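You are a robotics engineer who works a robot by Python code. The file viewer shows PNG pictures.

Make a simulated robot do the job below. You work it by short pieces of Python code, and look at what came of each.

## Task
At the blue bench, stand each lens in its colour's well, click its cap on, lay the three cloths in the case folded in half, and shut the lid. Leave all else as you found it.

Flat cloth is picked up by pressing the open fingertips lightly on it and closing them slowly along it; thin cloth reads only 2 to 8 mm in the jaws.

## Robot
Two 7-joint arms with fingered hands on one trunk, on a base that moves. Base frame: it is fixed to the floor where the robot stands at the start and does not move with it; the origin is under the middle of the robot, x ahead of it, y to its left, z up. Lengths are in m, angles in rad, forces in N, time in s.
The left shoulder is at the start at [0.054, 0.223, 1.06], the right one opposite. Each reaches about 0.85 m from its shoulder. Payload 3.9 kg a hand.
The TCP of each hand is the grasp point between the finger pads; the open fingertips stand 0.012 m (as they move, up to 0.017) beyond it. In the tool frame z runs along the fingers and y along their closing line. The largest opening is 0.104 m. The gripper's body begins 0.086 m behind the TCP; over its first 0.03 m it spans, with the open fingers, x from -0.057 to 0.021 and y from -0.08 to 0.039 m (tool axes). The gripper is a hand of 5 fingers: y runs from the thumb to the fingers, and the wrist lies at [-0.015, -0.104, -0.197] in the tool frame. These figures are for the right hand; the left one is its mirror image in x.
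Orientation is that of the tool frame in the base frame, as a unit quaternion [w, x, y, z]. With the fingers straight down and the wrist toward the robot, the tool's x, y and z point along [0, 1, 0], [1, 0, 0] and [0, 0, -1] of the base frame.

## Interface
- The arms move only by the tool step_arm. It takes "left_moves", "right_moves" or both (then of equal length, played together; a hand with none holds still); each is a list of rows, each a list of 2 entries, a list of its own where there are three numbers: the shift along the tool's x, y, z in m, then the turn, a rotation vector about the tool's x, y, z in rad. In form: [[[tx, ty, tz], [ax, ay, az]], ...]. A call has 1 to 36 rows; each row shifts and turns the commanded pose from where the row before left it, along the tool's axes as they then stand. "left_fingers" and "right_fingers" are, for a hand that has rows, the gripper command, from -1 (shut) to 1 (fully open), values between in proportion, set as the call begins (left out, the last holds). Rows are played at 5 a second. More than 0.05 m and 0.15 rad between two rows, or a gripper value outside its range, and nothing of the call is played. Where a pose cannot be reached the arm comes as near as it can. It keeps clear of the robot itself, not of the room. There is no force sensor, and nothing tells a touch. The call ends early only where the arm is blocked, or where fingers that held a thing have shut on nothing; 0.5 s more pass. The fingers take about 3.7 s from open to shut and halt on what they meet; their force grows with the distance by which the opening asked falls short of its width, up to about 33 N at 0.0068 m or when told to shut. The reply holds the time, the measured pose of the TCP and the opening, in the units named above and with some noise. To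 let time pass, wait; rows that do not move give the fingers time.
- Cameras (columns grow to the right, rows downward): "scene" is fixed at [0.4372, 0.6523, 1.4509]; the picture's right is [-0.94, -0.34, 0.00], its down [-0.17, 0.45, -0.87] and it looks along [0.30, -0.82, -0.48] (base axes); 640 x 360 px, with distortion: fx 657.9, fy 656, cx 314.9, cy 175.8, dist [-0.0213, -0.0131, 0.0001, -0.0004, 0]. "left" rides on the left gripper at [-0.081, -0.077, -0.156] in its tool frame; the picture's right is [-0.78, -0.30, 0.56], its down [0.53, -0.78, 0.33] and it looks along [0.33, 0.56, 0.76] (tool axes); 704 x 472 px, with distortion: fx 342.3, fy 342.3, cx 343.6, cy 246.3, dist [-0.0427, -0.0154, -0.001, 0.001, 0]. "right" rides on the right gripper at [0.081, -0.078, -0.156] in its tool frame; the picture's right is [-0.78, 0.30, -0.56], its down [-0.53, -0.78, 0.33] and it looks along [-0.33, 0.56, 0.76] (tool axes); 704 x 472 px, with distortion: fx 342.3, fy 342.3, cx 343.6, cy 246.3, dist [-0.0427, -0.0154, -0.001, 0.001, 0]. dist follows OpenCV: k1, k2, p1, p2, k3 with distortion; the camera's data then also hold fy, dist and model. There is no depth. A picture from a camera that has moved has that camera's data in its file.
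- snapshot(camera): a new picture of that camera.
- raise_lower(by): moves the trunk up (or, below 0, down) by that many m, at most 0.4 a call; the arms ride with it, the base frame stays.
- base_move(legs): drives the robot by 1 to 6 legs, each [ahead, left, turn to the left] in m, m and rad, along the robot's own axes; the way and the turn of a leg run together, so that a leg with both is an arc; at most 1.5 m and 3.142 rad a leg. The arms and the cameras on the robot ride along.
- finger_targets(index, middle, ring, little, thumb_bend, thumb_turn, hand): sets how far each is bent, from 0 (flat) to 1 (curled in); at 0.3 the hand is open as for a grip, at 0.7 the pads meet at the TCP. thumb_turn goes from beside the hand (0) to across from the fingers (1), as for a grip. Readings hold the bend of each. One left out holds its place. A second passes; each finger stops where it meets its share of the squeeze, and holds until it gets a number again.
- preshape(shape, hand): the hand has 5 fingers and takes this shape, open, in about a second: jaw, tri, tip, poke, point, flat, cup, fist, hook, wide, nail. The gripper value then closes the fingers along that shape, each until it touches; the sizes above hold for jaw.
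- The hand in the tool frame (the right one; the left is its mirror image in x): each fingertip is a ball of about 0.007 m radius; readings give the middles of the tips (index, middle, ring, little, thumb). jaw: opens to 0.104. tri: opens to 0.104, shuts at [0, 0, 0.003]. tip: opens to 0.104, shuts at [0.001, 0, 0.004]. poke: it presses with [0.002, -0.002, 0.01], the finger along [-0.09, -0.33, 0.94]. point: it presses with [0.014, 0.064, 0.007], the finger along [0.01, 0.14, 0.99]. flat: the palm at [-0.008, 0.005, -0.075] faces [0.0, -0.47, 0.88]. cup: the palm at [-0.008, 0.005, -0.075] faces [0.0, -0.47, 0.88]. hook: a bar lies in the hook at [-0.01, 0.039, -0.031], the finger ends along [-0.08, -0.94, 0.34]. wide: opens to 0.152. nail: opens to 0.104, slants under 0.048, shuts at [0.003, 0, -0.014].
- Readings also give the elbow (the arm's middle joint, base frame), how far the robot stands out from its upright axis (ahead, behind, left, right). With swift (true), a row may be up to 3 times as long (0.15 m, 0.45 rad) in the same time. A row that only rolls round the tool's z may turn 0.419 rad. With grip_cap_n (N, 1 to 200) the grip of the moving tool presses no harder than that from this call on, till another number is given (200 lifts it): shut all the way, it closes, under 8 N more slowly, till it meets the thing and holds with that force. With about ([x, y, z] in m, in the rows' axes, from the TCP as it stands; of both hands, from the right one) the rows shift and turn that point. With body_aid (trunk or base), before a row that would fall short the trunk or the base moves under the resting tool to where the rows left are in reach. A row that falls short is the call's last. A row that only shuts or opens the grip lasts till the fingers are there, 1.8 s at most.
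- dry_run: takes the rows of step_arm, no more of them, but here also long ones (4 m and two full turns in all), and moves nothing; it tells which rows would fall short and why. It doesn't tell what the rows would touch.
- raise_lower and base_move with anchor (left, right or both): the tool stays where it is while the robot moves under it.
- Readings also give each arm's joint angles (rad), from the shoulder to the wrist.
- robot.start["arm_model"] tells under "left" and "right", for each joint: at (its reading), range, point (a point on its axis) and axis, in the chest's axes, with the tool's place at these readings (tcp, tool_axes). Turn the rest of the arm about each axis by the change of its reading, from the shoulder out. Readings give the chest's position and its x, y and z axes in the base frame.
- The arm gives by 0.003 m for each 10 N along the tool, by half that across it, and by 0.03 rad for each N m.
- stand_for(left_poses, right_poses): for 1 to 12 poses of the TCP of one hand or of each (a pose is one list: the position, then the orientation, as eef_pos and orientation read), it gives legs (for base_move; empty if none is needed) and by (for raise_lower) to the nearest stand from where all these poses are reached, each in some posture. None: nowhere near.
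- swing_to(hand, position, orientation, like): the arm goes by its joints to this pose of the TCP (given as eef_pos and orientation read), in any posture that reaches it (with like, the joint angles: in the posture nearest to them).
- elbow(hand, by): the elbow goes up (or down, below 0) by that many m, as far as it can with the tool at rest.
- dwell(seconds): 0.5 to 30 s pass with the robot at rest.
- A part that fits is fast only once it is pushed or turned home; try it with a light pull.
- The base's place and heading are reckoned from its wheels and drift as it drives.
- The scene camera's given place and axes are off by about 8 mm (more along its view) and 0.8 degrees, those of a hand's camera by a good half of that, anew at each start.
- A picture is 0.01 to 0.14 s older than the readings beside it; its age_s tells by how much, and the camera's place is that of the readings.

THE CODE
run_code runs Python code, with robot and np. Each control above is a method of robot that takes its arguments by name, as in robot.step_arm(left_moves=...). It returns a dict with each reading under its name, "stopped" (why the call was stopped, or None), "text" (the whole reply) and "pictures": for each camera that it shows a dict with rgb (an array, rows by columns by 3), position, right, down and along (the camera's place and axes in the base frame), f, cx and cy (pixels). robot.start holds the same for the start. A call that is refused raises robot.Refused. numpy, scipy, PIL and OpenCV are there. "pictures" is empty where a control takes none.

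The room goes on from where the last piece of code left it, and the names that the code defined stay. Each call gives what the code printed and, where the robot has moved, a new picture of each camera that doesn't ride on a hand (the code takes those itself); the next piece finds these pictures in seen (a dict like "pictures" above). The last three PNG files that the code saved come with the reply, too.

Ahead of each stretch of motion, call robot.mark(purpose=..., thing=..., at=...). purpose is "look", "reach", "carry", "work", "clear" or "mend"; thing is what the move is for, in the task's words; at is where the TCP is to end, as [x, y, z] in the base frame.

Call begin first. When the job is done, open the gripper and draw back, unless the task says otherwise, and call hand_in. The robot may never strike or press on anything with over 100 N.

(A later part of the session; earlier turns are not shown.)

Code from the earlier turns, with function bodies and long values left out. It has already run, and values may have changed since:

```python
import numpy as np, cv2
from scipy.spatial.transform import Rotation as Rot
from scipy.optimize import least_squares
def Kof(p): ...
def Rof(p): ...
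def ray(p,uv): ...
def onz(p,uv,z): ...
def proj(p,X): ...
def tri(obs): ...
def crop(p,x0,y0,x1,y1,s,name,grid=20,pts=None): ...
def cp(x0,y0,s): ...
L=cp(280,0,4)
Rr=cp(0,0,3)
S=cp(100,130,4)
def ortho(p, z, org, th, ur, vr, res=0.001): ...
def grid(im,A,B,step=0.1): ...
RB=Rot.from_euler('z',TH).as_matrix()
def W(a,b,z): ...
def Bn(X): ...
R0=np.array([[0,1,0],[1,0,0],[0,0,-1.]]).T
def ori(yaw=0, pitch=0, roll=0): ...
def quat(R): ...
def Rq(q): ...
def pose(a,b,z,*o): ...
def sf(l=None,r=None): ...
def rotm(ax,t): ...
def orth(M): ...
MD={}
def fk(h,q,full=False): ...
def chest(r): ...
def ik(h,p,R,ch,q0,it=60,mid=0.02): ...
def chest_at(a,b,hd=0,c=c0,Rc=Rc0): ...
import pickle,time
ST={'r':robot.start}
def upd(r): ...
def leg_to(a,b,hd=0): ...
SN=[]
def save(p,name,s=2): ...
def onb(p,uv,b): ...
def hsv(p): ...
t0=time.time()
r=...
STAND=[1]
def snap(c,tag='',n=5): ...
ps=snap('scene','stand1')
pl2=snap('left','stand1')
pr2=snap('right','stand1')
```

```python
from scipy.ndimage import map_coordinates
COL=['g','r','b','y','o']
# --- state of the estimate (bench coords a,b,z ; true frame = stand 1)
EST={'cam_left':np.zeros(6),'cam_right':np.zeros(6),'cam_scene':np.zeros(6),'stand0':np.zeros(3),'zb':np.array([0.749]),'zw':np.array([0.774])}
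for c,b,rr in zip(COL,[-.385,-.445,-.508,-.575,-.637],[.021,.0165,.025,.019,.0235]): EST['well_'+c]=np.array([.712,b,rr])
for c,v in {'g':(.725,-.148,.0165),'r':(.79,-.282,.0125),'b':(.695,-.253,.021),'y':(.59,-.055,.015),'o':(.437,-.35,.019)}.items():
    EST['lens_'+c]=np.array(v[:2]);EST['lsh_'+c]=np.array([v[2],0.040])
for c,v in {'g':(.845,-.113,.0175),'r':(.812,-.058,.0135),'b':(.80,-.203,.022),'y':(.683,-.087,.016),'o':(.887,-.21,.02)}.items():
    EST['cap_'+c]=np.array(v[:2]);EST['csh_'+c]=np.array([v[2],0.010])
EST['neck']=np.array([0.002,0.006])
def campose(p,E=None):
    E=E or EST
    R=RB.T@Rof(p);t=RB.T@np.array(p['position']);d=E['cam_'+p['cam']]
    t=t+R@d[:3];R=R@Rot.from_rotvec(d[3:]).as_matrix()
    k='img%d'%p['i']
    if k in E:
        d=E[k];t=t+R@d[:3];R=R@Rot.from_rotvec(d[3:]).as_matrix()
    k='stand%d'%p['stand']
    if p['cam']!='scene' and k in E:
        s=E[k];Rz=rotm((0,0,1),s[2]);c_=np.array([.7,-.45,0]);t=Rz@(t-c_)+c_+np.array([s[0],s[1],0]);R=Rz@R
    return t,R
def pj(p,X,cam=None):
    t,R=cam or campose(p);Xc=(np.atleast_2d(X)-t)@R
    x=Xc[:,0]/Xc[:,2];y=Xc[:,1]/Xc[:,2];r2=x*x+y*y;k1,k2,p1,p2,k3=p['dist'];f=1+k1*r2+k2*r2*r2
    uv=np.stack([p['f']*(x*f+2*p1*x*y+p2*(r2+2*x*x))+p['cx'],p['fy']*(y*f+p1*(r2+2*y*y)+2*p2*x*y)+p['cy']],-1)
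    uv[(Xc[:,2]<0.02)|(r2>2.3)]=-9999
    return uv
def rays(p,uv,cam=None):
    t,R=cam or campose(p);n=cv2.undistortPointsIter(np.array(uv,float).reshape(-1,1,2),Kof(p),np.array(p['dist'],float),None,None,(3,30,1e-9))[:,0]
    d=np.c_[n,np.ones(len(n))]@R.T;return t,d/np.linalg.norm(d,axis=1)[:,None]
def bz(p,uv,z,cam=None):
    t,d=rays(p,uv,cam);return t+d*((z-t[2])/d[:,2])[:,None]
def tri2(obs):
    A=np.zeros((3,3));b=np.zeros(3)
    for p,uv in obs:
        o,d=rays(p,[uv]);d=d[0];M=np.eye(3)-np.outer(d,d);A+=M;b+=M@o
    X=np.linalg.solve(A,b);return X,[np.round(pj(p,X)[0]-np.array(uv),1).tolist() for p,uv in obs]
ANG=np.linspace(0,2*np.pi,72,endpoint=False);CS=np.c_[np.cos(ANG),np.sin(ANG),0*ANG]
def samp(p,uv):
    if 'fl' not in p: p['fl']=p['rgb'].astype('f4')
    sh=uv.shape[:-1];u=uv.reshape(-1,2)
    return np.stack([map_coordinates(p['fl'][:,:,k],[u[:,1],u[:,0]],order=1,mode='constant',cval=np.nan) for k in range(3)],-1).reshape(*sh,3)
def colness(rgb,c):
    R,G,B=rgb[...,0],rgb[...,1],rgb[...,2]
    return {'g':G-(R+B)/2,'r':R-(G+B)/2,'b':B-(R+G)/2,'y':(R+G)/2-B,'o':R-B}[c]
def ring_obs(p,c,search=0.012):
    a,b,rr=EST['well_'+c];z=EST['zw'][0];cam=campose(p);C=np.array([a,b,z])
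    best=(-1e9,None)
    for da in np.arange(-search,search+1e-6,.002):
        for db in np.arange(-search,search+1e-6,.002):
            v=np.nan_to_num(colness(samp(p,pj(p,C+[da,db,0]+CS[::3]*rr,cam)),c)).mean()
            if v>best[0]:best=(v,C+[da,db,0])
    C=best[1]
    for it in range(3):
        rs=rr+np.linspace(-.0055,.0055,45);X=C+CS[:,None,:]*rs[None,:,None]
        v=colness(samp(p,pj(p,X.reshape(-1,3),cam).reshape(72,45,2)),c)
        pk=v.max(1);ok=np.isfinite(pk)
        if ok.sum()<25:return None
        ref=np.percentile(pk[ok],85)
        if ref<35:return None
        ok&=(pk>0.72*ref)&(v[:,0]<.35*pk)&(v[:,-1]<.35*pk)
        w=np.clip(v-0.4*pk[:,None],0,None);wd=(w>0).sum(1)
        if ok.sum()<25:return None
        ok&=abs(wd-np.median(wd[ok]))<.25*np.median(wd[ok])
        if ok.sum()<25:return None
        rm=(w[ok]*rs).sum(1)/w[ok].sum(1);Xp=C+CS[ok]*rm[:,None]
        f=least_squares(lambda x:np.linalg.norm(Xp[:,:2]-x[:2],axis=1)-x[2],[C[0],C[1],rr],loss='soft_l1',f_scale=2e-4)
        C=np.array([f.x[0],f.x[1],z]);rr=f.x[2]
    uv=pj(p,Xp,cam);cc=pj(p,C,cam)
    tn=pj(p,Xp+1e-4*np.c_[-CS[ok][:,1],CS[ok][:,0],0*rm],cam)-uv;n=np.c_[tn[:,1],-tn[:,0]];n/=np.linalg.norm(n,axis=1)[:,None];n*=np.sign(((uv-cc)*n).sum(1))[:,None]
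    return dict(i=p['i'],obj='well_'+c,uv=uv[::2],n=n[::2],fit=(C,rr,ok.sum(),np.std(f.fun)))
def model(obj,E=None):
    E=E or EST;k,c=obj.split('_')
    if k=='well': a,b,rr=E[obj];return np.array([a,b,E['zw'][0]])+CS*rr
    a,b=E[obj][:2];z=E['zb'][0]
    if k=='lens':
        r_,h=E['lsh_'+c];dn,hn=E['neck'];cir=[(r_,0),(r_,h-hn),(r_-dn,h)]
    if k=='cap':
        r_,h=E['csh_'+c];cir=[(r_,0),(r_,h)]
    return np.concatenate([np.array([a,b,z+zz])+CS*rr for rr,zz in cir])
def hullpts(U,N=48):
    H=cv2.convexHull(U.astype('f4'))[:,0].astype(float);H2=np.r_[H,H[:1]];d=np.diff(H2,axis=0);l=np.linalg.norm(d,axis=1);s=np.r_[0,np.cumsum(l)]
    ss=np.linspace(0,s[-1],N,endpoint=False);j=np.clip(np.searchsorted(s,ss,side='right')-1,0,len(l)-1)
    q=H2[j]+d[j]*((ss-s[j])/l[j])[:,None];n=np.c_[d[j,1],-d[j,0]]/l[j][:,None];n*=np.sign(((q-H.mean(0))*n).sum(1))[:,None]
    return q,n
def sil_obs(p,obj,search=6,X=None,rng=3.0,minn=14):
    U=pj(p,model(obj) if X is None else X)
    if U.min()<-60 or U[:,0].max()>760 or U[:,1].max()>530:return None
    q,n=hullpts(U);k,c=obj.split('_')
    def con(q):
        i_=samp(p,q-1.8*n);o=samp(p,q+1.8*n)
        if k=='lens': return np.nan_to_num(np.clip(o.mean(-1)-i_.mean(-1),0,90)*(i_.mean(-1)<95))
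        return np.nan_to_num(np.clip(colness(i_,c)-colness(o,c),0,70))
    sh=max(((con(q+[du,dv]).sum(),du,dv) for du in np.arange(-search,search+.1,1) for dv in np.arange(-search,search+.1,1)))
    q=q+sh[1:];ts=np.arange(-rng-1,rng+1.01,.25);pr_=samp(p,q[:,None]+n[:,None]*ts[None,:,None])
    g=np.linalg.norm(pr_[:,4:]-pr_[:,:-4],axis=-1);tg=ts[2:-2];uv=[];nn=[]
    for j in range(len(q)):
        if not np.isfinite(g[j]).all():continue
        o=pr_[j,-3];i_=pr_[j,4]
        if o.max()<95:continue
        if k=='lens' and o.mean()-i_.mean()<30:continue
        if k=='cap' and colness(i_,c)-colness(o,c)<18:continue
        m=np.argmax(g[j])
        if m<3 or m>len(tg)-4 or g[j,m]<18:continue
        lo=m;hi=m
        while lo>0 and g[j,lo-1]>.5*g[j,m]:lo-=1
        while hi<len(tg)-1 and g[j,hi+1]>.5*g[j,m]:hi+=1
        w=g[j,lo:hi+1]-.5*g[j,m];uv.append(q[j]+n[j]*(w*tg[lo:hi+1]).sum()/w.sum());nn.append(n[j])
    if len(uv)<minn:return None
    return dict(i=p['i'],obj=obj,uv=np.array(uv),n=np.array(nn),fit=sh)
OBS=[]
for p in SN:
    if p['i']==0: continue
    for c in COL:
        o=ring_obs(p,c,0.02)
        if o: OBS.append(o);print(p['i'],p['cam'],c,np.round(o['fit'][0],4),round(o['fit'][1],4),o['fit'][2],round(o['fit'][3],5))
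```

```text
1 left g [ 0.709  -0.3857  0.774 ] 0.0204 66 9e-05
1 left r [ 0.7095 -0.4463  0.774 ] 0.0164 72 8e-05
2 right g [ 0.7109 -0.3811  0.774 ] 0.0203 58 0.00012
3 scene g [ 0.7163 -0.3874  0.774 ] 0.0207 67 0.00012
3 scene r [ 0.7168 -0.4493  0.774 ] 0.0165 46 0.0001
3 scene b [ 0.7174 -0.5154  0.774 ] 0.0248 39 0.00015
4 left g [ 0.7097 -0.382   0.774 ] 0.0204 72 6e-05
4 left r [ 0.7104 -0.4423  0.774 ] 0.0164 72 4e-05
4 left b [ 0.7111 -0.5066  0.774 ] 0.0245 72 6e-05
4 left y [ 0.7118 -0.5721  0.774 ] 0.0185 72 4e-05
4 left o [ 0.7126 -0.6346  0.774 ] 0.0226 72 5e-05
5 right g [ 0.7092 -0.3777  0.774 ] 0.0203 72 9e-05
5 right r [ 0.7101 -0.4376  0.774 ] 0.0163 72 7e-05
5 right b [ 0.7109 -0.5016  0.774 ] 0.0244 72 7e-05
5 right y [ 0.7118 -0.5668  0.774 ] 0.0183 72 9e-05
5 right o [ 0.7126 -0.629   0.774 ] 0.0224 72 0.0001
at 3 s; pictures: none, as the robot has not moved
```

```python
def ring_obs(p,c,search=0.012):
    a,b,rr=EST['well_'+c];z=EST['zw'][0];cam=campose(p);C=np.array([a,b,z])
    U=pj(p,C,cam)[0]
    if not(-20<U[0]<p['rgb'].shape[1]+20 and -20<U[1]<p['rgb'].shape[0]+20):return None
    best=(-1e9,None)
    for da in np.arange(-search,search+1e-6,.002):
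        for db in np.arange(-search,search+1e-6,.002):
            v=np.nan_to_num(colness(samp(p,pj(p,C+[da,db,0]+CS[::3]*rr,cam)),c)).mean()
            if v>best[0]:best=(v,C+[da,db,0])
    C=best[1]
    for it in range(3):
        rs=rr+np.linspace(-.0065,.0065,53);X=C+CS[:,None,:]*rs[None,:,None]
        v=colness(samp(p,pj(p,X.reshape(-1,3),cam).reshape(72,53,2)),c)
        pk=v.max(1);ok=np.isfinite(pk)
        if ok.sum()<25:return None
        ref=np.percentile(pk[ok],85)
        if ref<30:return None
        ok&=(pk>0.6*ref)&(v[:,0]<.4*pk)&(v[:,-1]<.4*pk)
        w=np.clip(v-0.45*pk[:,None],0,None);wd=(w>0).sum(1)
        if ok.sum()<25:return None
        ok&=abs(wd-np.median(wd[ok]))<.3*np.median(wd[ok])
        if ok.sum()<25:return None
        rm=(w[ok]*rs).sum(1)/w[ok].sum(1);Xp=C+CS[ok]*rm[:,None]
        f=least_squares(lambda x:np.linalg.norm(Xp[:,:2]-x[:2],axis=1)-x[2],[C[0],C[1],rr],loss='soft_l1',f_scale=2e-4)
        C=np.array([f.x[0],f.x[1],z]);rr=f.x[2]
    uv=pj(p,Xp,cam);cc=pj(p,C,cam)
    tn=pj(p,Xp+1e-4*np.c_[-CS[ok][:,1],CS[ok][:,0],0*rm],cam)-uv;n=np.c_[tn[:,1],-tn[:,0]];n/=np.linalg.norm(n,axis=1)[:,None];n*=np.sign(((uv-cc)*n).sum(1))[:,None]
    return dict(i=p['i'],obj='well_'+c,uv=uv[::2],n=n[::2],fit=(C,rr,ok.sum(),np.std(f.fun)))
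PTS=[]  # (name, img, uv)
def addpt(name,obs,z=None):
    for p,uv in obs: PTS.append((name,p['i'],np.array(uv,float)))
    if name not in EST: EST[name]=tri2(obs)[0] if z is None else bz(obs[0][0],[obs[0][1]],z)[0]
EXTRA=[]
def BA(fixed=(),verbose=True,imgprior=(0.0003,0.0007)):
    used=sorted({o['i'] for o in OBS}|{i for _,i,_ in PTS})
    for i in used:
        if SN[i]['cam']!='scene': EST.setdefault('img%d'%i,np.zeros(6))
    keys=[k for k in EST if k not in fixed];off={};n=0
    for k in keys: off[k]=slice(n,n+len(EST[k]));n+=len(EST[k])
    x0=np.concatenate([EST[k] for k in keys]);E0={k:v.copy() for k,v in EST.items()}
    def unpack(x):
        E=dict(EST)
        for k in keys:E[k]=x[off[k]]
        return E
    def dep_cam(i):
        p=SN[i];return ['cam_'+p['cam'],'img%d'%i]+([] if p['cam']=='scene' else ['stand%d'%p['stand']])
    blocks=[]
    for o in OBS:
        k,c=o['obj'].split('_');d=dep_cam(o['i'])+[o['obj']]+{'well':['zw'],'lens':['zb','neck','lsh_'+c],'cap':['zb','csh_'+c]}[k]
        def f(E,o=o):
            U=pj(SN[o['i']],model(o['obj'],E),campose(SN[o['i']],E));r_=((U@o['n'].T).max(0)-(o['uv']*o['n']).sum(1))
            s=0.35 if o['obj'][0]=='w' else 0.7
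            r_=r_/s;return np.sign(r_)*np.sqrt(np.log1p(r_**2))*0.6
        blocks.append((f,d))
    for nm,i,uv in PTS:
        blocks.append((lambda E,nm=nm,i=i,uv=uv:(pj(SN[i],E[nm],campose(SN[i],E))[0]-uv)/0.6,dep_cam(i)+[nm]))
        if nm.startswith('flat'): blocks.append((lambda E,nm=nm:np.array([(E[nm][2]-E['zb'][0]-0.001)/0.001]),[nm,'zb']))
    for k in keys:
        if k.startswith('cam_'): s=np.array([.008]*3+[.014]*3)*(1 if k=='cam_scene' else .5);blocks.append((lambda E,k=k,s=s:E[k]/s,[k]))
        elif k.startswith('img'): s=np.array([imgprior[0]]*3+[imgprior[1]]*3);blocks.append((lambda E,k=k,s=s:E[k]/s,[k]))
        elif k.startswith('stand'): blocks.append((lambda E,k=k:E[k]/np.array([.01,.01,.02]),[k]))
        else: blocks.append((lambda E,k=k:(E[k]-E0[k])/0.02,[k]))
    blocks+=EXTRA
    x=x0.copy();lam=1e-3
    def allres(x):
        E=unpack(x);return [f(E) for f,d in blocks]
    rs=allres(x);cost=sum((r_**2).sum() for r_ in rs)
    for it in range(40):
        H=np.zeros((n,n));g=np.zeros(n);E=unpack(x)
        for (f,d),r_ in zip(blocks,rs):
            idx=[];J=[]
            for k in d:
                if k not in off:continue
                v=E[k]
                for j in range(len(v)):
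                    w=v.copy();w[j]+=2e-6;E[k]=w;J.append((f(E)-r_)/2e-6);idx.append(off[k].start+j)
                E[k]=v
            if not idx:continue
            J=np.array(J).T;H[np.ix_(idx,idx)]+=J.T@J;g[idx]+=J.T@r_
        for _ in range(8):
            dx=-np.linalg.solve(H+lam*np.diag(np.diag(H))*1e-3,g);rn=allres(x+dx);cn=sum((r_**2).sum() for r_ in rn)
            if cn<cost:break
            lam*=10
        if cn>=cost:break
        x=x+dx;rs=rn;dc=cost-cn;cost=cn;lam=max(lam/10,1e-5)
        if dc<0.02:break
    sd=np.sqrt(np.diag(np.linalg.inv(H)))
    for k in keys:EST[k]=x[off[k]].copy()
    if verbose:
        print('cost',round(cost,1),'n',sum(len(r_) for r_ in rs),'it',it)
        for k in keys:
            if not k.startswith('img') or verbose>1:print('%-10s'%k,np.round(EST[k]*1000,1),'+-',np.round(sd[off[k]]*1000,1))
def resid(o):
    U=pj(SN[o['i']],model(o['obj']));return (U@o['n'].T).max(0)-(o['uv']*o['n']).sum(1)
np.set_printoptions(suppress=True,linewidth=170)
OBS=[]
for p in SN[1:]:
    for c in COL:
        o=ring_obs(p,c,0.02)
        if o: OBS.append(o)
p1,p2=SN[1],SN[2]
addpt('flat_yFR',[(p1,L(945,504)),(p2,Rr(625,382)),(ps,S(782,815)),(pl2,cp(220,170,4)(838,466))])
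addpt('flat_yFL',[(p1,L(493,1087)),(p2,Rr(44,192))])
addpt('flat_yNR',[(p2,Rr(541,861)),(ps,S(1443,794))])
addpt('flat_pFL',[(p1,L(1067,342)),(p2,Rr(752,425)),(ps,S(776,696)),(pl2,cp(400,60,5)(372,991)),(pr2,cp(40,50,5)(82,355))])
addpt('flat_pFR',[(p2,Rr(1117,571)),(ps,S(791,357)),(pl2,cp(400,60,5)(1388,393)),(pr2,cp(220,170,4)(31,256))])
addpt('flat_pNL',[(p2,Rr(670,874)),(ps,S(1406,699))])
addpt('flat_wFL',[(ps,S(782,295)),(pr2,cp(220,170,4)(175,325))])
addpt('flat_wNL',[(ps,S(1283,290)),(pr2,(168.2,432.3))])
BA(verbose=False)
for rep in range(2):
    OBS=[o for o in OBS if o['obj'][0]=='w']
    for p in SN[1:]:
        for c in COL:
            for k in ['lens_','cap_']:
                o=sil_obs(p,k+c,search=6 if rep==0 else 2)
                if o: OBS.append(o)
    BA(verbose=rep)
for o in OBS: r_=resid(o);print(o['i'],o['obj'],len(r_),round(r_.mean(),2),round(r_.std(),2),end=' | ')
```

```text
cost 96.2 n 1899 it 3
cam_left   [-2.8  2.2  1.1 -1.1 -1.7  4.2] +- [2.5 2.4 2.4 3.  2.7 3.2]
cam_right  [ 3.5  0.7  0.4 -3.7 -7.7  3.3] +- [2.7 2.7 2.5 3.4 2.2 3.3]
cam_scene  [ 5.3  1.1  5.6 -7.9  0.3  2. ] +- [4.4 3.4 5.9 1.9 3.7 3.1]
stand0     [0.1 5.1 3.6] +- [1.6 2.1 1.3]
zb         [742.3] +- [3.6]
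zw         [771.8] +- [3.4]
well_g     [ 710.2 -376.8   20.4] +- [2.6 2.4 0.1]
well_r     [ 710.7 -437.4   16.4] +- [2.6 2.4 0.1]
well_b     [ 711.1 -502.    24.5] +- [2.6 2.5 0.2]
well_y     [ 711.6 -567.6   18.4] +- [2.7 2.7 0.1]
well_o     [ 712.  -630.1   22.5] +- [2.7 2.9 0.2]
lens_g     [ 735.8 -139.6] +- [2.8 2.8]
lsh_g      [16.6 42.8] +- [0.2 1.2]
lens_r     [ 792.7 -276.8] +- [2.9 2.6]
lsh_r      [12.6 39. ] +- [0.2 1.2]
lens_b     [ 698.5 -248.2] +- [2.6 2.5]
lsh_b      [20.7 44.8] +- [0.2 1.2]
lens_y     [591.9 -45.2] +- [2.7 3.1]
lsh_y      [14.7 41. ] +- [0.4 1.7]
lens_o     [ 435.8 -346.3] +- [2.4 2.4]
lsh_o      [18.7 44.3] +- [0.3 1.5]
cap_g      [ 856.5 -102.1] +- [3.4 3.2]
csh_g      [18.  10.7] +- [0.7 1.6]
cap_r      [822.2 -42.7] +- [3.3 3.4]
csh_r      [17.9 14. ] +- [0.5 2.1]
cap_b      [ 815.4 -197.4] +- [3.2 2.8]
csh_b      [21.  12.2] +- [0.7 1.8]
cap_y      [690.8 -80. ] +- [2.9 3. ]
csh_y      [15.6 12. ] +- [0.4 1.3]
cap_o      [ 900.7 -199.4] +- [3.5 3. ]
csh_o      [19.4 12.2] +- [0.6 1.4]
neck       [2.8 6. ] +- [0.8 1.2]
flat_yFR   [ 653.1 -315.5  743.1] +- [2.5 2.4 3.6]
flat_yFL   [646.6 -64.  743.3] +- [2.8 3.1 3.6]
flat_yNR   [ 397.6 -319.2  743.2] +- [2.5 2.5 3.6]
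flat_pFL   [ 655.4 -383.6  743.3] +- [2.5 2.4 3.6]
flat_pFR   [ 648.5 -635.2  743.2] +- [2.7 2.9 3.6]
flat_pNL   [ 400.5 -373.4  743.4] +- [2.5 2.5 3.6]
flat_wFL   [ 653.8 -692.   743.4] +- [2.8 3.2 3.6]
flat_wNL   [ 398.7 -690.7  743.2] +- [2.9 3.2 3.7]
1 well_g 36 -0.02 0.06 | 1 well_r 36 -0.03 0.04 | 1 well_b 14 -0.02 0.03 | 2 well_g 36 0.07 0.06 | 2 well_r 36 0.14 0.07 | 2 well_b 31 0.1 0.08 | 2 well_y 26 0.2 0.11 | 3 well_g 36 0.04 0.05 | 3 well_r 36 0.04 0.06 | 3 well_b 36 0.04 0.07 | 3 well_y 31 0.11 0.07 | 3 well_o 21 0.13 0.1 | 4 well_g 36 -0.08 0.05 | 4 well_r 36 -0.08 0.04 | 4 well_b 36 -0.07 0.04 | 4 well_y 36 -0.1 0.06 | 4 well_o 36 -0.07 0.03 | 5 well_g 36 0.01 0.04 | 5 well_r 36 -0.0 0.04 | 5 well_b 36 0.01 0.04 | 5 well_y 36 -0.0 0.04 | 5 well_o 36 0.05 0.05 | 1 lens_g 48 -0.04 0.16 | 1 cap_g 41 -0.02 0.18 | 1 lens_r 48 -0.04 0.18 | 1 cap_r 31 -0.18 0.53 | 1 lens_b 48 0.02 0.31 | 1 cap_b 42 0.88 1.59 | 1 lens_y 41 0.1 0.49 | 1 cap_y 34 0.33 0.98 | 1 cap_o 48 0.11 0.47 | 2 lens_g 48 0.05 0.12 | 2 lens_r 48 0.09 0.14 | 2 lens_b 48 0.05 0.17 | 2 cap_y 44 0.19 0.66 | 2 lens_o 42 -0.01 0.41 | 3 lens_r 31 -0.05 0.15 | 3 lens_b 25 0.08 0.3 | 3 lens_o 29 0.07 0.32 | 4 lens_g 39 -0.02 0.14 | 4 cap_g 15 0.12 0.35 | 4 lens_r 48 -0.05 0.13 | 4 cap_r 20 0.68 0.89 | 4 lens_b 48 -0.02 0.21 | 4 cap_b 22 0.2 0.77 | 4 lens_y 26 0.1 0.48 | 4 cap_o 18 -0.13 0.37 | 5 lens_r 35 0.05 0.13 |
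at 3 s; pictures: none, as the robot has not moved
```

```python
from scipy.spatial.transform import Slerp
def sT(k=None):
    s=EST.get('stand%d'%(STAND[0] if k is None else k),np.zeros(3));Rz=rotm((0,0,1),s[2]);c_=np.array([.7,-.45,0]);return Rz,c_-Rz@c_+np.array([s[0],s[1],0])
def O(yaw=0,pitch=0,roll=0): return RB.T@ori(yaw,pitch,roll)
def cur(h,r=None,k=None):
    r=r or ST['r'];Rz,t=sT(k);return Rz@Bn(r[h+'_eef_pos'])+t,Rz@RB.T@Rq(r[h+'_orientation'])
def told(p):
    Rz,t=sT();return [round(float(x),4) for x in RB@(Rz.T@(np.array(p)-t))]
def ypr(R):
    e=Rot.from_matrix(R@R0.T).as_euler('ZYX',degrees=True);return np.round([e[0],-e[1],e[2]],2)
CMD={}
def curve(start,wps,blend=0.04):
    Ps=[np.array(start[0],float)]+[np.array(w[0],float) for w in wps];Rs=[start[1]]
    for w in wps: Rs.append(Rs[-1] if w[1] is None else w[1])
    D=[max(np.linalg.norm(Ps[i+1]-Ps[i]),0.33*Rot.from_matrix(Rs[i].T@Rs[i+1]).magnitude(),1e-6) for i in range(len(wps))]
    s=np.r_[0,np.cumsum(D)];sl=Slerp(s,Rot.from_matrix(np.array(Rs)));Ps=np.array(Ps)
    lin=lambda u:np.array([np.interp(u,s,Ps[:,k]) for k in range(3)])
    def f(u):
        u=min(max(u,0),s[-1])
        for i in range(1,len(s)-1):
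            b=min(blend,D[i-1]/2,D[i]/2)
            if abs(u-s[i])<b:
                t=(u-s[i]+b)/(2*b);p=(1-t)**2*lin(s[i]-b)+2*t*(1-t)*Ps[i]+t*t*lin(s[i]+b)
                r0,r1,r2=sl(s[i]-b),sl(s[i]),sl(s[i]+b)
                rv=(1-t)**2*(r1.inv()*r0).as_rotvec()+t*t*(r1.inv()*r2).as_rotvec()
                return p,(r1*Rot.from_rotvec(rv)).as_matrix()
        return lin(u),sl(u).as_matrix()
    return f,s[-1]
def prof(n,ramp=2.5,rend=None):
    t=np.arange(n)+.5;v=np.minimum(1,np.minimum(t/ramp+.15,(n-t)/(rend or ramp)+.1));return np.cumsum(v)/v.sum()
def plan(left=None,right=None,v=0.04,n=None,blend=0.04,fromcmd=False,rend=None):
    cs={};st={}
    for h,w in(('left',left),('right',right)):
        if w is None:continue
        st[h]=CMD[h] if (fromcmd and h in CMD) else cur(h);cs[h]=curve(st[h],w,blend)
    Lm=max(c[1] for c in cs.values())
    if n is None:
        n=1
        while np.diff(np.r_[0,prof(n,rend=rend)]).max()*Lm>v:n+=1
    out={};poses={}
    for h,(f,Lh) in cs.items():
        p,R=st[h];rows=[];poses[h]=[]
        for u in prof(n,rend=rend):
            p2,R2=f(u*Lh);rows.append([(R.T@(p2-p)).tolist(),Rot.from_matrix(R.T@R2).as_rotvec().tolist()]);p,R=p2,R2;poses[h].append((p,R))
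        out[h+'_moves']=rows
    return out,poses
def show(r=None,hs=('left','right')):
    r=r or ST['r']
    for h in hs:
        p,R=cur(h,r);print(h,'t',r['t'],'pos',np.round(p*1000,1),'ypr',ypr(R),'open',r[h+'_opening'],'err',np.round((p-CMD[h][0])*1000,1) if h in CMD else '','q',r[h+'_joint angles'],'elbow',np.round(Bn(r[h+'_elbow']),2))
        print('    tips',np.round(np.array(r[h+'_fingertips'])*1000,1).tolist(),r[h+'_bend'])
    if r['stopped']:print('STOPPED',r['stopped'])
def gv(o): return float(np.clip(o/0.104*2-1,-1,1))
def go(left=None,right=None,lo=None,ro=None,dry=False,quiet=False,kw=None,**k):
    mv,poses=plan(left,right,**k)
    if dry:
        print(len(list(mv.values())[0]),'rows:',robot.dry_run(**mv)['text']);return poses
    if lo is not None: mv['left_fingers']=gv(lo)
    if ro is not None: mv['right_fingers']=gv(ro)
    r=upd(robot.step_arm(**mv,**(kw or {})))
    for h in poses:CMD[h]=poses[h][-1]
    ex=[l for l in r['text'].split('\n') if l.split(':')[0] not in r]
    if ex:print(ex)
    if not quiet or r['stopped']:show(r,list(poses))
    return r
def mark(purpose,thing,p): robot.mark(purpose=purpose,thing=thing,at=told(p))
show()
zb=EST['zb'][0]
lo_=np.r_[EST['lens_o'],zb];ly_=np.r_[EST['lens_y'],zb]
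for yaw in [30,45,60]:
    _=go(left=[(ly_+[0,0,.19],O(10))],right=[(lo_+[0,-.06,.17],O(yaw)),(lo_+[0,0,.10],O(yaw)),(lo_+[0,0,.03],O(yaw))],dry=True)
_=go(right=[(lo_+[0,0,.03],O(45)),(np.r_[.712,-.63,.86],O(10)),(np.r_[.712,-.63,.79],O(10))],dry=True)
```

```text
left t 2.9 pos [ 554.6 -328.4 1013.9] ypr [-0.41 -0.09 -0.06] open 0.1037 err  q [1.909, 0.73, -1.271, 2.016, 1.255, -1.698, 1.216] elbow [ 0.37 -0.04  1.11]
    tips [[-6.3, 57.7, 3.2], [10.2, 59.0, 5.1], [27.8, 60.4, 0.1], [42.9, 56.8, -19.8], [-0.2, -58.9, 1.8]] [0.3, 0.3, 0.3, 0.3, 0.3, 0.97]
right t 2.9 pos [ 493.5 -689.6 1043.4] ypr [-0.47 -0.09 -0.06] open 0.1037 err  q [-0.063, 2.309, 0.623, 2.18, 1.768, -1.016, 1.068] elbow [ 0.18 -0.92  1.28]
    tips [[6.2, 57.4, 3.6], [-11.7, 59.0, 3.8], [-28.0, 58.7, 0.0], [-42.9, 57.1, -19.0], [0.0, -59.3, 2.4]] [0.3, 0.3, 0.3, 0.3, 0.3, 0.97]
14 rows: right hand would fall short: row 7, 8, 9, 10, 11, 12, 14 (row 7: joint 2 at its end (1 is at the shoulder); short by 0.026 m and 0.035 rad; another posture of the arm reaches the last pose; with body_aid the robot looks for a place from which the rows are in reach)
left fingertips at the last pose, as now bent (base frame): [[0.62, 0.199, 0.931], [0.612, 0.214, 0.93], [0.604, 0.229, 0.934], [0.594, 0.241, 0.953], [0.517, 0.143, 0.932]]
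right fingertips at the last pose, as now bent (base frame): [[0.565, -0.114, 0.77], [0.579, -0.124, 0.769], [0.592, -0.134, 0.773], [0.602, -0.145, 0.792], [0.496, -0.209, 0.771]]
14 rows: right hand would fall short: row 7, 8, 9, 10, 11, 12, 14 (row 7: joint 2 at its end (1 is at the shoulder); short by 0.003 m and 0.0 rad; another posture of the arm reaches the last pose; with body_aid the robot looks for a place from which the rows are in reach)
left fingertips at the last pose, as now bent (base frame): [[0.62, 0.199, 0.931], [0.612, 0.214, 0.93], [0.604, 0.229, 0.934], [0.594, 0.241, 0.953], [0.517, 0.143, 0.932]]
right fingertips at the last pose, as now bent (base frame): [[0.551, -0.107, 0.77], [0.567, -0.113, 0.769], [0.582, -0.12, 0.773], [0.595, -0.128, 0.792], [0.509, -0.217, 0.771]]
15 rows: right hand would fall short: row 9, 10, 11, 12, 13, 15 (row 9: joint 1, 2 at its end (1 is at the shoulder); short by 0.026 m and 0.07 rad; another posture of the arm reaches the last pose; with body_aid the robot looks for a place from which the rows are in reach)
left fingertips at the last pose, as now bent (base frame): [[0.62, 0.199, 0.93], [0.612, 0.214, 0.929], [0.604, 0.229, 0.933], [0.594, 0.24, 0.952], [0.517, 0.143, 0.931]]
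right fingertips at the last pose, as now bent (base frame): [[0.536, -0.105, 0.77], [0.553, -0.106, 0.769], [0.57, -0.109, 0.773], [0.584, -0.113, 0.792], [0.524, -0.221, 0.771]]
25 rows: right hand would fall short: row 8, 9, 10, 11, 12 (row 8: joint 1, 2 at its end (1 is at the shoulder); short by 0.027 m and 0.052 rad; another posture of the arm reaches the last pose; with body_aid the robot looks for a place from which the rows are in reach)
right fingertips at the last pose, as now bent (base frame): [[0.94, -0.291, 0.788], [0.95, -0.305, 0.787], [0.959, -0.319, 0.791], [0.965, -0.333, 0.81], [0.843, -0.357, 0.789]]
at 3 s; pictures: scene
```

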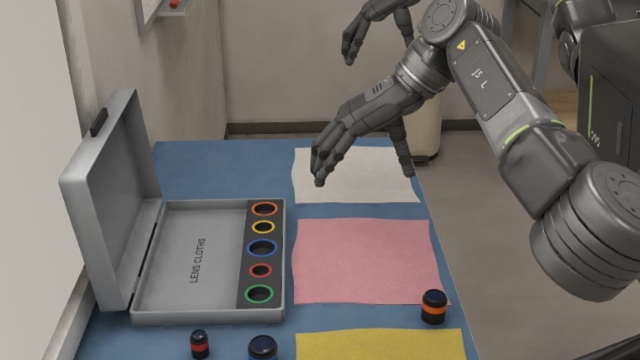

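```python
def ikb(h,p,R,q0,ch=None):
    Rz,t=sT();return ik(h,RB@(Rz.T@(np.array(p)-t)),RB@Rz.T@R,ch or chest(ST['r']),q0)
def margin(h,q): rg=MD[h]['rg'];return np.minimum(q-rg[:,0],rg[:,1]-q)
def elb(h,q,ch=None):
    c,Rc=ch or chest(ST['r']);return Bn(c+Rc@fk(h,q,True)[2][3])
def sols(h,p,R,N=40,ch=None,top=5):
    rg=MD[h]['rg'];rs=np.random.RandomState(0);out=[]
    for i in range(N):
        q,e=ikb(h,p,R,rg[:,0]+(rg[:,1]-rg[:,0])*(.15+.7*rs.rand(7)),ch)
        if e<1e-3:out.append((margin(h,q).min(),q))
    out.sort(key=lambda x:-x[0]);return out[:top]
for yaw in [20,45,65]:
  for dz in [.16,.03]:
    print('yaw',yaw,dz)
    for m,q in sols('right',lo_+[0,0,dz],O(yaw)):print('  ',round(m,2),np.round(q,2),np.round(elb('right',q),2))
print('well')
for yaw in [0,25]:
  for m,q in sols('right',[.712,-.63,.79],O(yaw)):print('  ',yaw,round(m,2),np.round(q,2),np.round(elb('right',q),2))
```

```text
yaw 20 0.16
   0.43 [ 1.85  0.05 -1.54  2.02 -2.08  1.58 -1.52] [ 0.44 -0.68  1.1 ]
   0.4 [ 2.26 -0.   -1.84  2.02 -1.87  1.17 -1.34] [ 0.4  -0.67  1.22]
   0.27 [ 1.68  0.03 -1.41  2.02 -2.19  1.74 -1.62] [ 0.44 -0.68  1.05]
   0.21 [ 1.62  0.02 -1.36  2.02  0.9  -1.79  1.48] [ 0.44 -0.67  1.03]
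   0.17 [ 1.56  0.01 -1.32  2.02  0.86 -1.84  1.44] [ 0.44 -0.67  1.01]
yaw 20 0.03
   0.38 [ 1.8  -0.02 -1.93  1.99 -2.32  1.33 -1.28] [ 0.44 -0.66  1.08]
   0.37 [ 1.48  0.06 -1.68  1.99 -2.49  1.57 -1.55] [ 0.43 -0.69  0.98]
   0.34 [ 1.42  0.06 -1.64  1.99 -2.53  1.61 -1.6 ] [ 0.43 -0.69  0.96]
   0.24 [ 1.12  0.04 -1.39  1.99  0.39 -1.77  1.25] [ 0.39 -0.68  0.88]
   0.2 [ 1.02  0.02 -1.32  1.99  0.31 -1.8   1.15] [ 0.37 -0.67  0.85]
yaw 45 0.16
   0.47 [ 1.64  0.16 -1.37  2.05 -2.12  1.46 -2.08] [ 0.44 -0.72  1.04]
   0.47 [ 1.96  0.18 -1.64  2.05 -1.98  1.16 -1.92] [ 0.43 -0.73  1.13]
   0.47 [ 1.61  0.15 -1.34  2.05  1.01 -1.48  1.04] [ 0.44 -0.72  1.03]
   0.37 [ 1.45  0.1  -1.2   2.05  0.91 -1.64  0.93] [ 0.43 -0.7   0.98]
   0.34 [ 1.42  0.09 -1.18  2.05  0.89 -1.66  0.91] [ 0.43 -0.7   0.97]
yaw 45 0.03
   0.5 [ 1.12  0.16 -1.33  2.01  0.56 -1.48  0.83] [ 0.39 -0.72  0.88]
   0.5 [ 1.5   0.18 -1.68  2.01  0.72 -1.23  1.16] [ 0.43 -0.73  0.99]
   0.48 [ 1.03  0.13 -1.25  2.01  0.51 -1.53  0.74] [ 0.37 -0.71  0.86]
   0.46 [ 1.55  0.18 -1.72  2.01 -2.4   1.2  -1.94] [ 0.44 -0.73  1.  ]
   0.42 [ 0.91  0.09 -1.15  2.01  0.44 -1.59  0.62] [ 0.35 -0.7   0.83]
yaw 65 0.16
   0.52 [ 1.74  0.24 -1.45  1.99 -1.9   1.15 -2.47] [ 0.44 -0.75  1.07]
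   0.52 [ 1.96  0.25 -1.66  1.99  1.34 -0.93  0.75] [ 0.43 -0.75  1.13]
   0.52 [ 1.97  0.25 -1.68  1.99  1.34 -0.92  0.75] [ 0.43 -0.75  1.14]
   0.48 [ 1.36  0.13 -1.1   1.99  1.05 -1.53  0.5 ] [ 0.42 -0.71  0.95]
   0.42 [ 1.48  0.18 -1.21  1.99 -2.02  1.4  -2.58] [ 0.43 -0.73  0.99]
yaw 65 0.03
   0.55 [ 0.97  0.15 -1.13  1.96  0.72 -1.43  0.29] [ 0.36 -0.72  0.84]
   0.55 [ 1.05  0.19 -1.21  1.96  0.76 -1.36  0.36] [ 0.37 -0.73  0.86]
   0.55 [ 1.64  0.23 -1.79  1.96  0.94 -0.89  0.81] [ 0.44 -0.74  1.03]
   0.53 [ 1.89  0.14 -2.04  1.96  0.94 -0.65  1.05] [ 0.44 -0.72  1.11]
   0.48 [ 1.39  0.25 -1.54  1.96 -2.25  1.1  -2.52] [ 0.42 -0.75  0.95]
well
   0 0.88 [ 1.5   0.6  -1.45  1.45  0.87 -1.12  0.96] [ 0.39 -0.85  1.  ]
   0 0.75 [ 1.3   0.55 -1.13  1.45  0.73 -1.26  0.82] [ 0.38 -0.84  0.95]
   0 0.74 [ 1.74  0.58 -1.83  1.45 -2.11  0.95 -2.04] [ 0.4  -0.85  1.06]
   0 0.69 [ 1.22  0.51 -0.99  1.45  0.65 -1.31  0.75] [ 0.38 -0.83  0.93]
   0 0.66 [ 1.17  0.48 -0.9   1.45  0.6  -1.35  0.7 ] [ 0.37 -0.82  0.91]
   25 0.95 [ 1.33  0.61 -1.14  1.37  1.06 -1.06  0.26] [ 0.37 -0.86  0.96]
   25 0.89 [ 1.25  0.57 -1.01  1.37  0.99 -1.12  0.22] [ 0.37 -0.85  0.94]
   25 0.75 [ 1.11  0.47 -0.74  1.37  0.84 -1.25  0.1 ] [ 0.37 -0.82  0.9 ]
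   25 0.73 [ 1.09  0.45 -0.69  1.37  0.81 -1.28  0.08] [ 0.37 -0.82  0.9 ]
   25 0.69 [ 1.06  0.41 -0.61  1.37  0.76 -1.31  0.04] [ 0.36 -0.81  0.89]
at 3 s; pictures: none, as the robot has not moved
```

```python
mark('reach','yellow lens',ly_+[0,0,.17])
r=upd(robot.preshape(shape='tri',hand='left'))
r=go(left=[(ly_+[0,0,.17],O(10))],lo=0.055)
pl3=snap('left','hover_y')
def swing(h,p,R,like):
    Rz,t=sT();r=upd(robot.swing_to(hand=h,position=told(p),orientation=quat(RB@Rz.T@R),like=[float(x) for x in like]));CMD[h]=(np.array(p,float),R);show(r,[h]);return r
mark('reach','orange lens',lo_+[0,0,.15])
r=upd(robot.preshape(shape='tri',hand='right'))
q,e=ikb('right',lo_+[0,0,.15],O(45),[1.8,0.17,-1.5,2.05,1.08,-1.3,1.13]);print(q,e)
try: r=swing('right',lo_+[0,0,.15],O(45),q)
except robot.Refused as e: print('REF',e)
pr3=snap('right','hover_o');save(pl3,'left.png');save(pr3,'right.png')
```

```text
left t 7.0 pos [591.6 -45.  913.4] ypr [ 9.93  0.06 -0.1 ] open 0.0555 err [-0.4  0.1  1.1] q [1.609, 1.347, -1.274, 1.838, 1.187, -1.248, 0.703] elbow [0.21 0.08 1.06]
    tips [[-8.2, 34.9, 4.1], [9.0, 35.2, 3.0], [24.6, -6.2, -56.1], [37.0, -8.1, -61.5], [0.4, -35.1, 3.5]] [0.48, 0.48, 0.95, 0.96, 0.49, 1.0]
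[ 1.77944338  0.1804035  -1.52233898  2.04946235  1.06409113 -1.302552    1.14904312] 7.887229490747866e-07
REF it found no way there; nothing moved
at 8 s; pictures: scene, left.png, right.png
```

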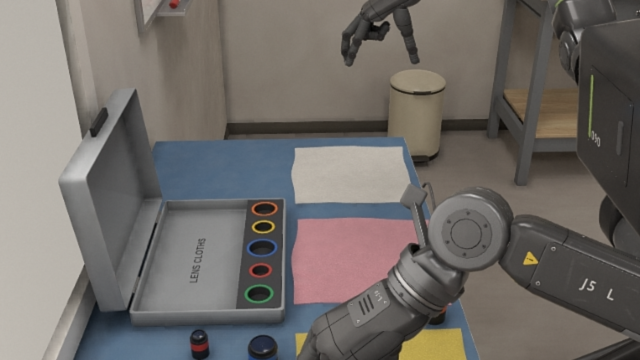

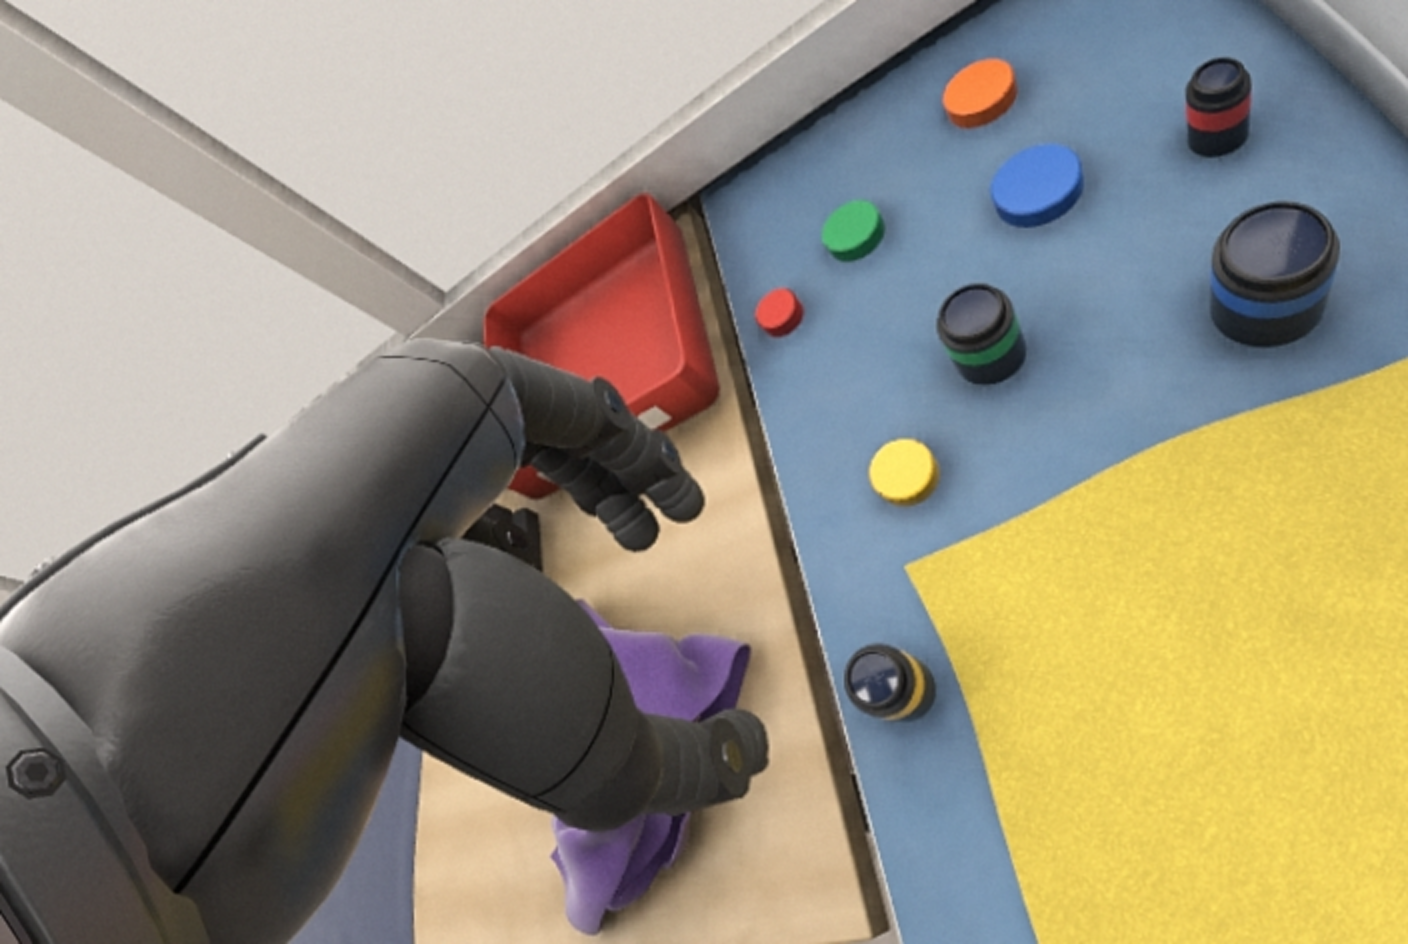

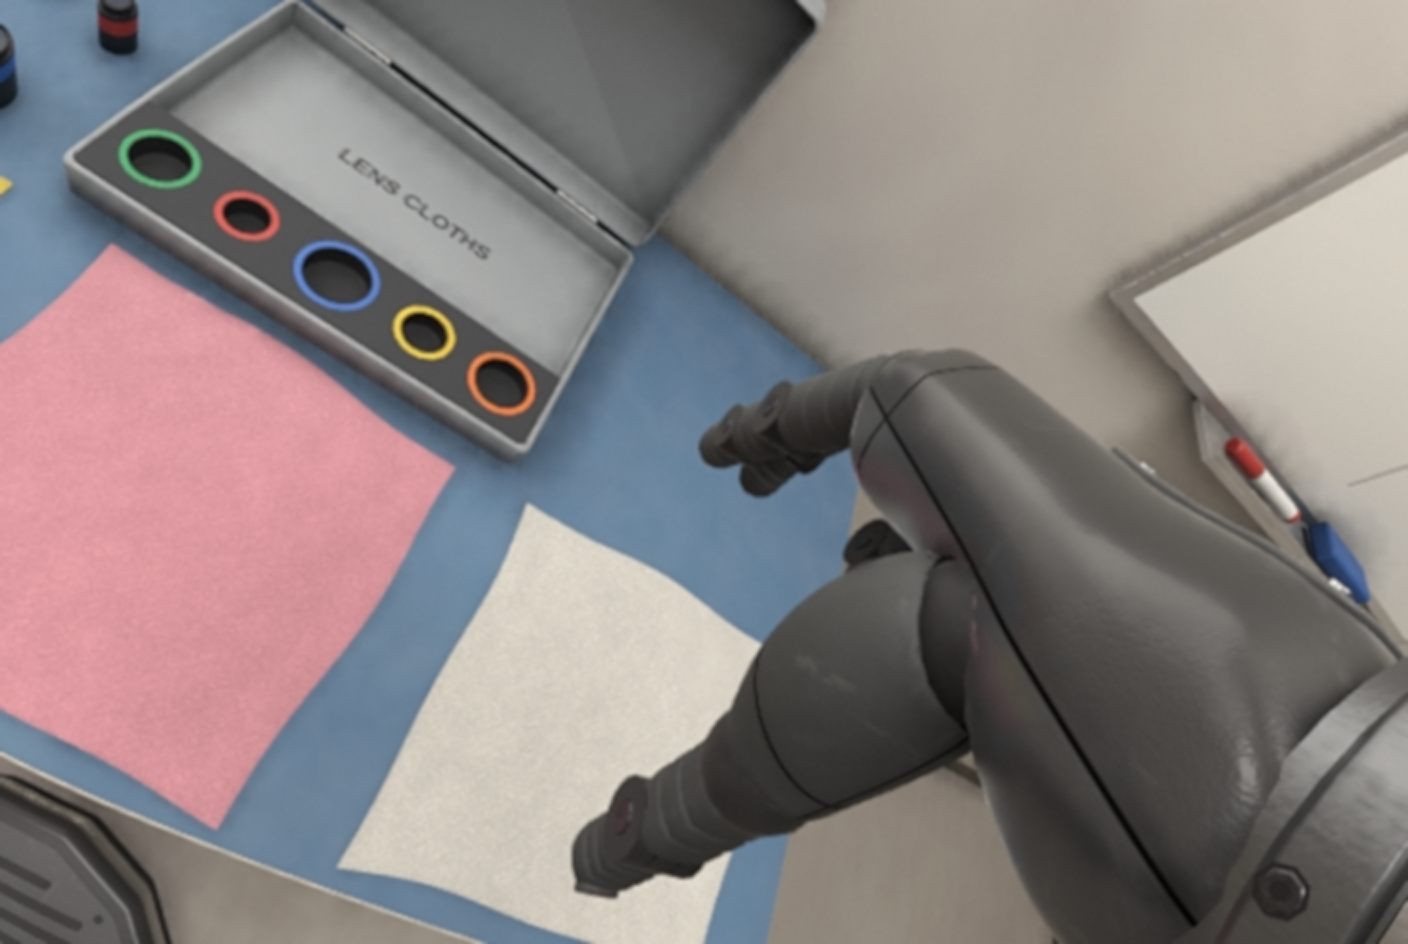

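```python
qr=np.array(ST['r']['right_joint angles']);ch=chest(ST['r'])
def fkb(h,q,ch=None):
    c,Rc=ch or chest(ST['r']);p,R=fk(h,q);return Bn(c+Rc@p),RB.T@Rc@R
def dev(h,q0,q1):
    Pp=np.array([fkb(h,q0+(q1-q0)*t)[0] for t in np.linspace(0,1,21)]);a,b=Pp[0],Pp[-1];d=b-a
    t=np.clip((Pp-a)@d/(d@d),0,1);return np.linalg.norm(Pp-a-t[:,None]*d,axis=1).max(),min(a[2],b[2])-Pp[:,2].min(),Pp
print(dev('right',qr,q)[:2]);print(np.round(dev('right',qr,q)[2][::2],2))
res=[]
for tp in [(.436,-.346,.89),(.436,-.42,.92),(.45,-.5,.92),(.45,-.6,.92),(.5,-.7,.92),(.45,-.75,.92),(.45,-.85,.92)]:
    for yaw in [20,45,70]:
        best=None
        for seed in [[1.8,0.17,-1.5,2.05,1.08,-1.3,1.13],[1.2,.6,-1,2,1,-1.5,.6],[.8,.9,-.5,2,1.2,-1.5,.3],[.3,1.2,0,2.1,1.5,-1.4,.3],[2.1,.8,-1.7,2,1.3,-1.,1.]]:
            q_,e=ikb('right',tp,O(yaw),seed)
            if e<1e-3 and margin('right',q_).min()>.12:
                d,s,_=dev('right',qr,q_)
                if best is None or d+max(0,s-.04)*3<best[0]:best=(d+max(0,s-.04)*3,d,s,q_)
        if best:print(tp,yaw,round(best[1],3),round(best[2],3),np.round(best[3],2),np.round(elb('right',best[3]),2))
```

```text
(np.float64(0.12998477751840096), np.float64(0.0))
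[[ 0.49 -0.69  1.04]
 [ 0.5  -0.76  1.05]
 [ 0.5  -0.8   1.02]
 [ 0.5  -0.81  0.99]
 [ 0.52 -0.77  0.95]
 [ 0.53 -0.71  0.93]
 [ 0.54 -0.62  0.92]
 [ 0.53 -0.53  0.92]
 [ 0.5  -0.45  0.92]
 [ 0.47 -0.39  0.91]
 [ 0.44 -0.35  0.89]]
(0.436, -0.346, 0.89) 20 0.12 0.0 [ 2.04  0.03 -1.72  2.03  1.14 -1.37  1.74] [ 0.43 -0.68  1.16]
(0.436, -0.346, 0.89) 45 0.116 0.0 [ 2.02  0.17 -1.74  2.05  1.15 -1.07  1.28] [ 0.43 -0.72  1.15]
(0.436, -0.346, 0.89) 70 0.111 0.0 [ 1.97  0.25 -1.73  1.97  1.39 -0.83  0.63] [ 0.43 -0.75  1.14]
(0.436, -0.42, 0.92) 20 0.11 0.0 [ 2.12  0.28 -1.7   2.22  1.21 -1.35  1.67] [ 0.41 -0.76  1.18]
(0.436, -0.42, 0.92) 45 0.106 0.0 [ 2.08  0.42 -1.7   2.21  1.25 -1.06  1.16] [ 0.4  -0.8   1.17]
(0.436, -0.42, 0.92) 70 0.102 0.0 [ 2.03  0.49 -1.69  2.12  1.53 -0.86  0.48] [ 0.4  -0.82  1.15]
(0.45, -0.5, 0.92) 20 0.114 0.0 [ 2.12  0.57 -1.74  2.35  1.19 -1.29  1.52] [ 0.38 -0.85  1.17]
(0.45, -0.5, 0.92) 45 0.111 0.0 [ 2.08  0.71 -1.73  2.3   1.31 -1.01  0.94] [ 0.36 -0.88  1.15]
(0.45, -0.5, 0.92) 70 0.108 0.0 [ 2.02  0.76 -1.7   2.18  1.66 -0.87  0.22] [ 0.35 -0.9   1.13]
(0.45, -0.6, 0.92) 45 0.125 0.0 [ 2.09  1.08 -1.75  2.36  1.46 -0.98  0.57] [ 0.27 -0.97  1.12]
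(0.45, -0.6, 0.92) 70 0.124 0.0 [ 2.01  1.08 -1.7   2.21  1.83 -0.95 -0.13] [ 0.28 -0.97  1.11]
(0.5, -0.7, 0.92) 20 0.136 0.0 [ 0.97  0.98 -0.43  2.27  1.16 -1.64  0.55] [ 0.26 -0.95  0.95]
(0.5, -0.7, 0.92) 45 0.134 0.0 [ 0.94  0.99 -0.37  2.13  1.42 -1.54  0.04] [ 0.26 -0.96  0.94]
(0.5, -0.7, 0.92) 70 0.144 0.0 [ 1.18  1.09 -0.7   1.95  1.77 -1.43 -0.45] [ 0.26 -0.97  0.99]
(0.45, -0.75, 0.92) 20 0.075 0.0 [ 0.61  1.32 -0.11  2.37  1.36 -1.41  0.49] [ 0.17 -1.    1.  ]
(0.45, -0.75, 0.92) 45 0.076 0.0 [ 0.59  1.32 -0.1   2.22  1.64 -1.34 -0.06] [ 0.17 -1.    0.99]
(0.45, -0.75, 0.92) 70 0.098 0.0 [ 0.76  1.19 -0.21  2.06  1.83 -1.54 -0.53] [ 0.2  -0.99  0.97]
(0.45, -0.85, 0.92) 20 0.041 0.0 [ 0.04  1.22  0.57  2.17  1.45 -1.48  0.09] [ 0.12 -1.    0.96]
(0.45, -0.85, 0.92) 45 0.052 0.0 [ 0.15  1.26  0.44  2.    1.73 -1.49 -0.4 ] [ 0.13 -1.    0.97]
(0.45, -0.85, 0.92) 70 0.068 0.0 [ 0.47  1.4   0.    1.83  2.   -1.53 -0.88] [ 0.15 -1.01  1.01]
at 8 s; pictures: none, as the robot has not moved
```

```python
cands=[((.436,-.346,.90),45,[2.02,0.17,-1.74,2.05,1.15,-1.07,1.28]),((.436,-.346,.90),30,[2.04,0.08,-1.72,2.03,1.14,-1.27,1.54]),((.44,-.42,.92),45,[2.08,0.42,-1.7,2.21,1.25,-1.06,1.16]),((.44,-.42,.92),30,[1.7,0.3,-1.35,2.21,1.15,-1.5,1.2]),((.47,-.5,.92),35,[2.08,0.71,-1.73,2.3,1.31,-1.01,0.94]),((.47,-.5,.92),35,[1.5,0.55,-1.1,2.3,1.2,-1.5,0.9]),((.5,-.6,.92),30,[1.5,0.9,-1.1,2.3,1.3,-1.4,0.7]),((.5,-.7,.92),30,[0.97,0.98,-0.43,2.27,1.16,-1.64,0.55])]
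for tp,yaw,seed in cands:
    q,e=ikb('right',tp,O(yaw),seed)
    try:
        r=swing('right',tp,O(yaw),q);print('done',tp,yaw);break
    except robot.Refused as ex: print('REF',tp,yaw,ex)
pr3=snap('right','hover_o');save(pr3,'right.png')
```

```text
REF (0.436, -0.346, 0.9) 45 it found no way there; nothing moved
REF (0.436, -0.346, 0.9) 30 it found no way there; nothing moved
REF (0.44, -0.42, 0.92) 45 it found no way there; nothing moved
REF (0.44, -0.42, 0.92) 30 it found no way there; nothing moved
right t 13.1 pos [ 469.9 -500.   919.7] ypr [34.89  0.08  0.14] open 0.1022 err [-0.1 -0.  -0.3] q [2.042, 0.67, -1.695, 2.272, 1.234, -1.127, 1.119] elbow [ 0.37 -0.88  1.14]
    tips [[8.1, 57.8, 2.9], [-9.0, 59.3, 4.5], [-24.9, -7.2, -54.8], [-37.4, -9.1, -61.5], [-0.3, -59.9, 2.2]] [0.31, 0.3, 0.95, 0.96, 0.3, 0.97]
done (0.47, -0.5, 0.92) 35
at 13 s; pictures: scene, right.png
```

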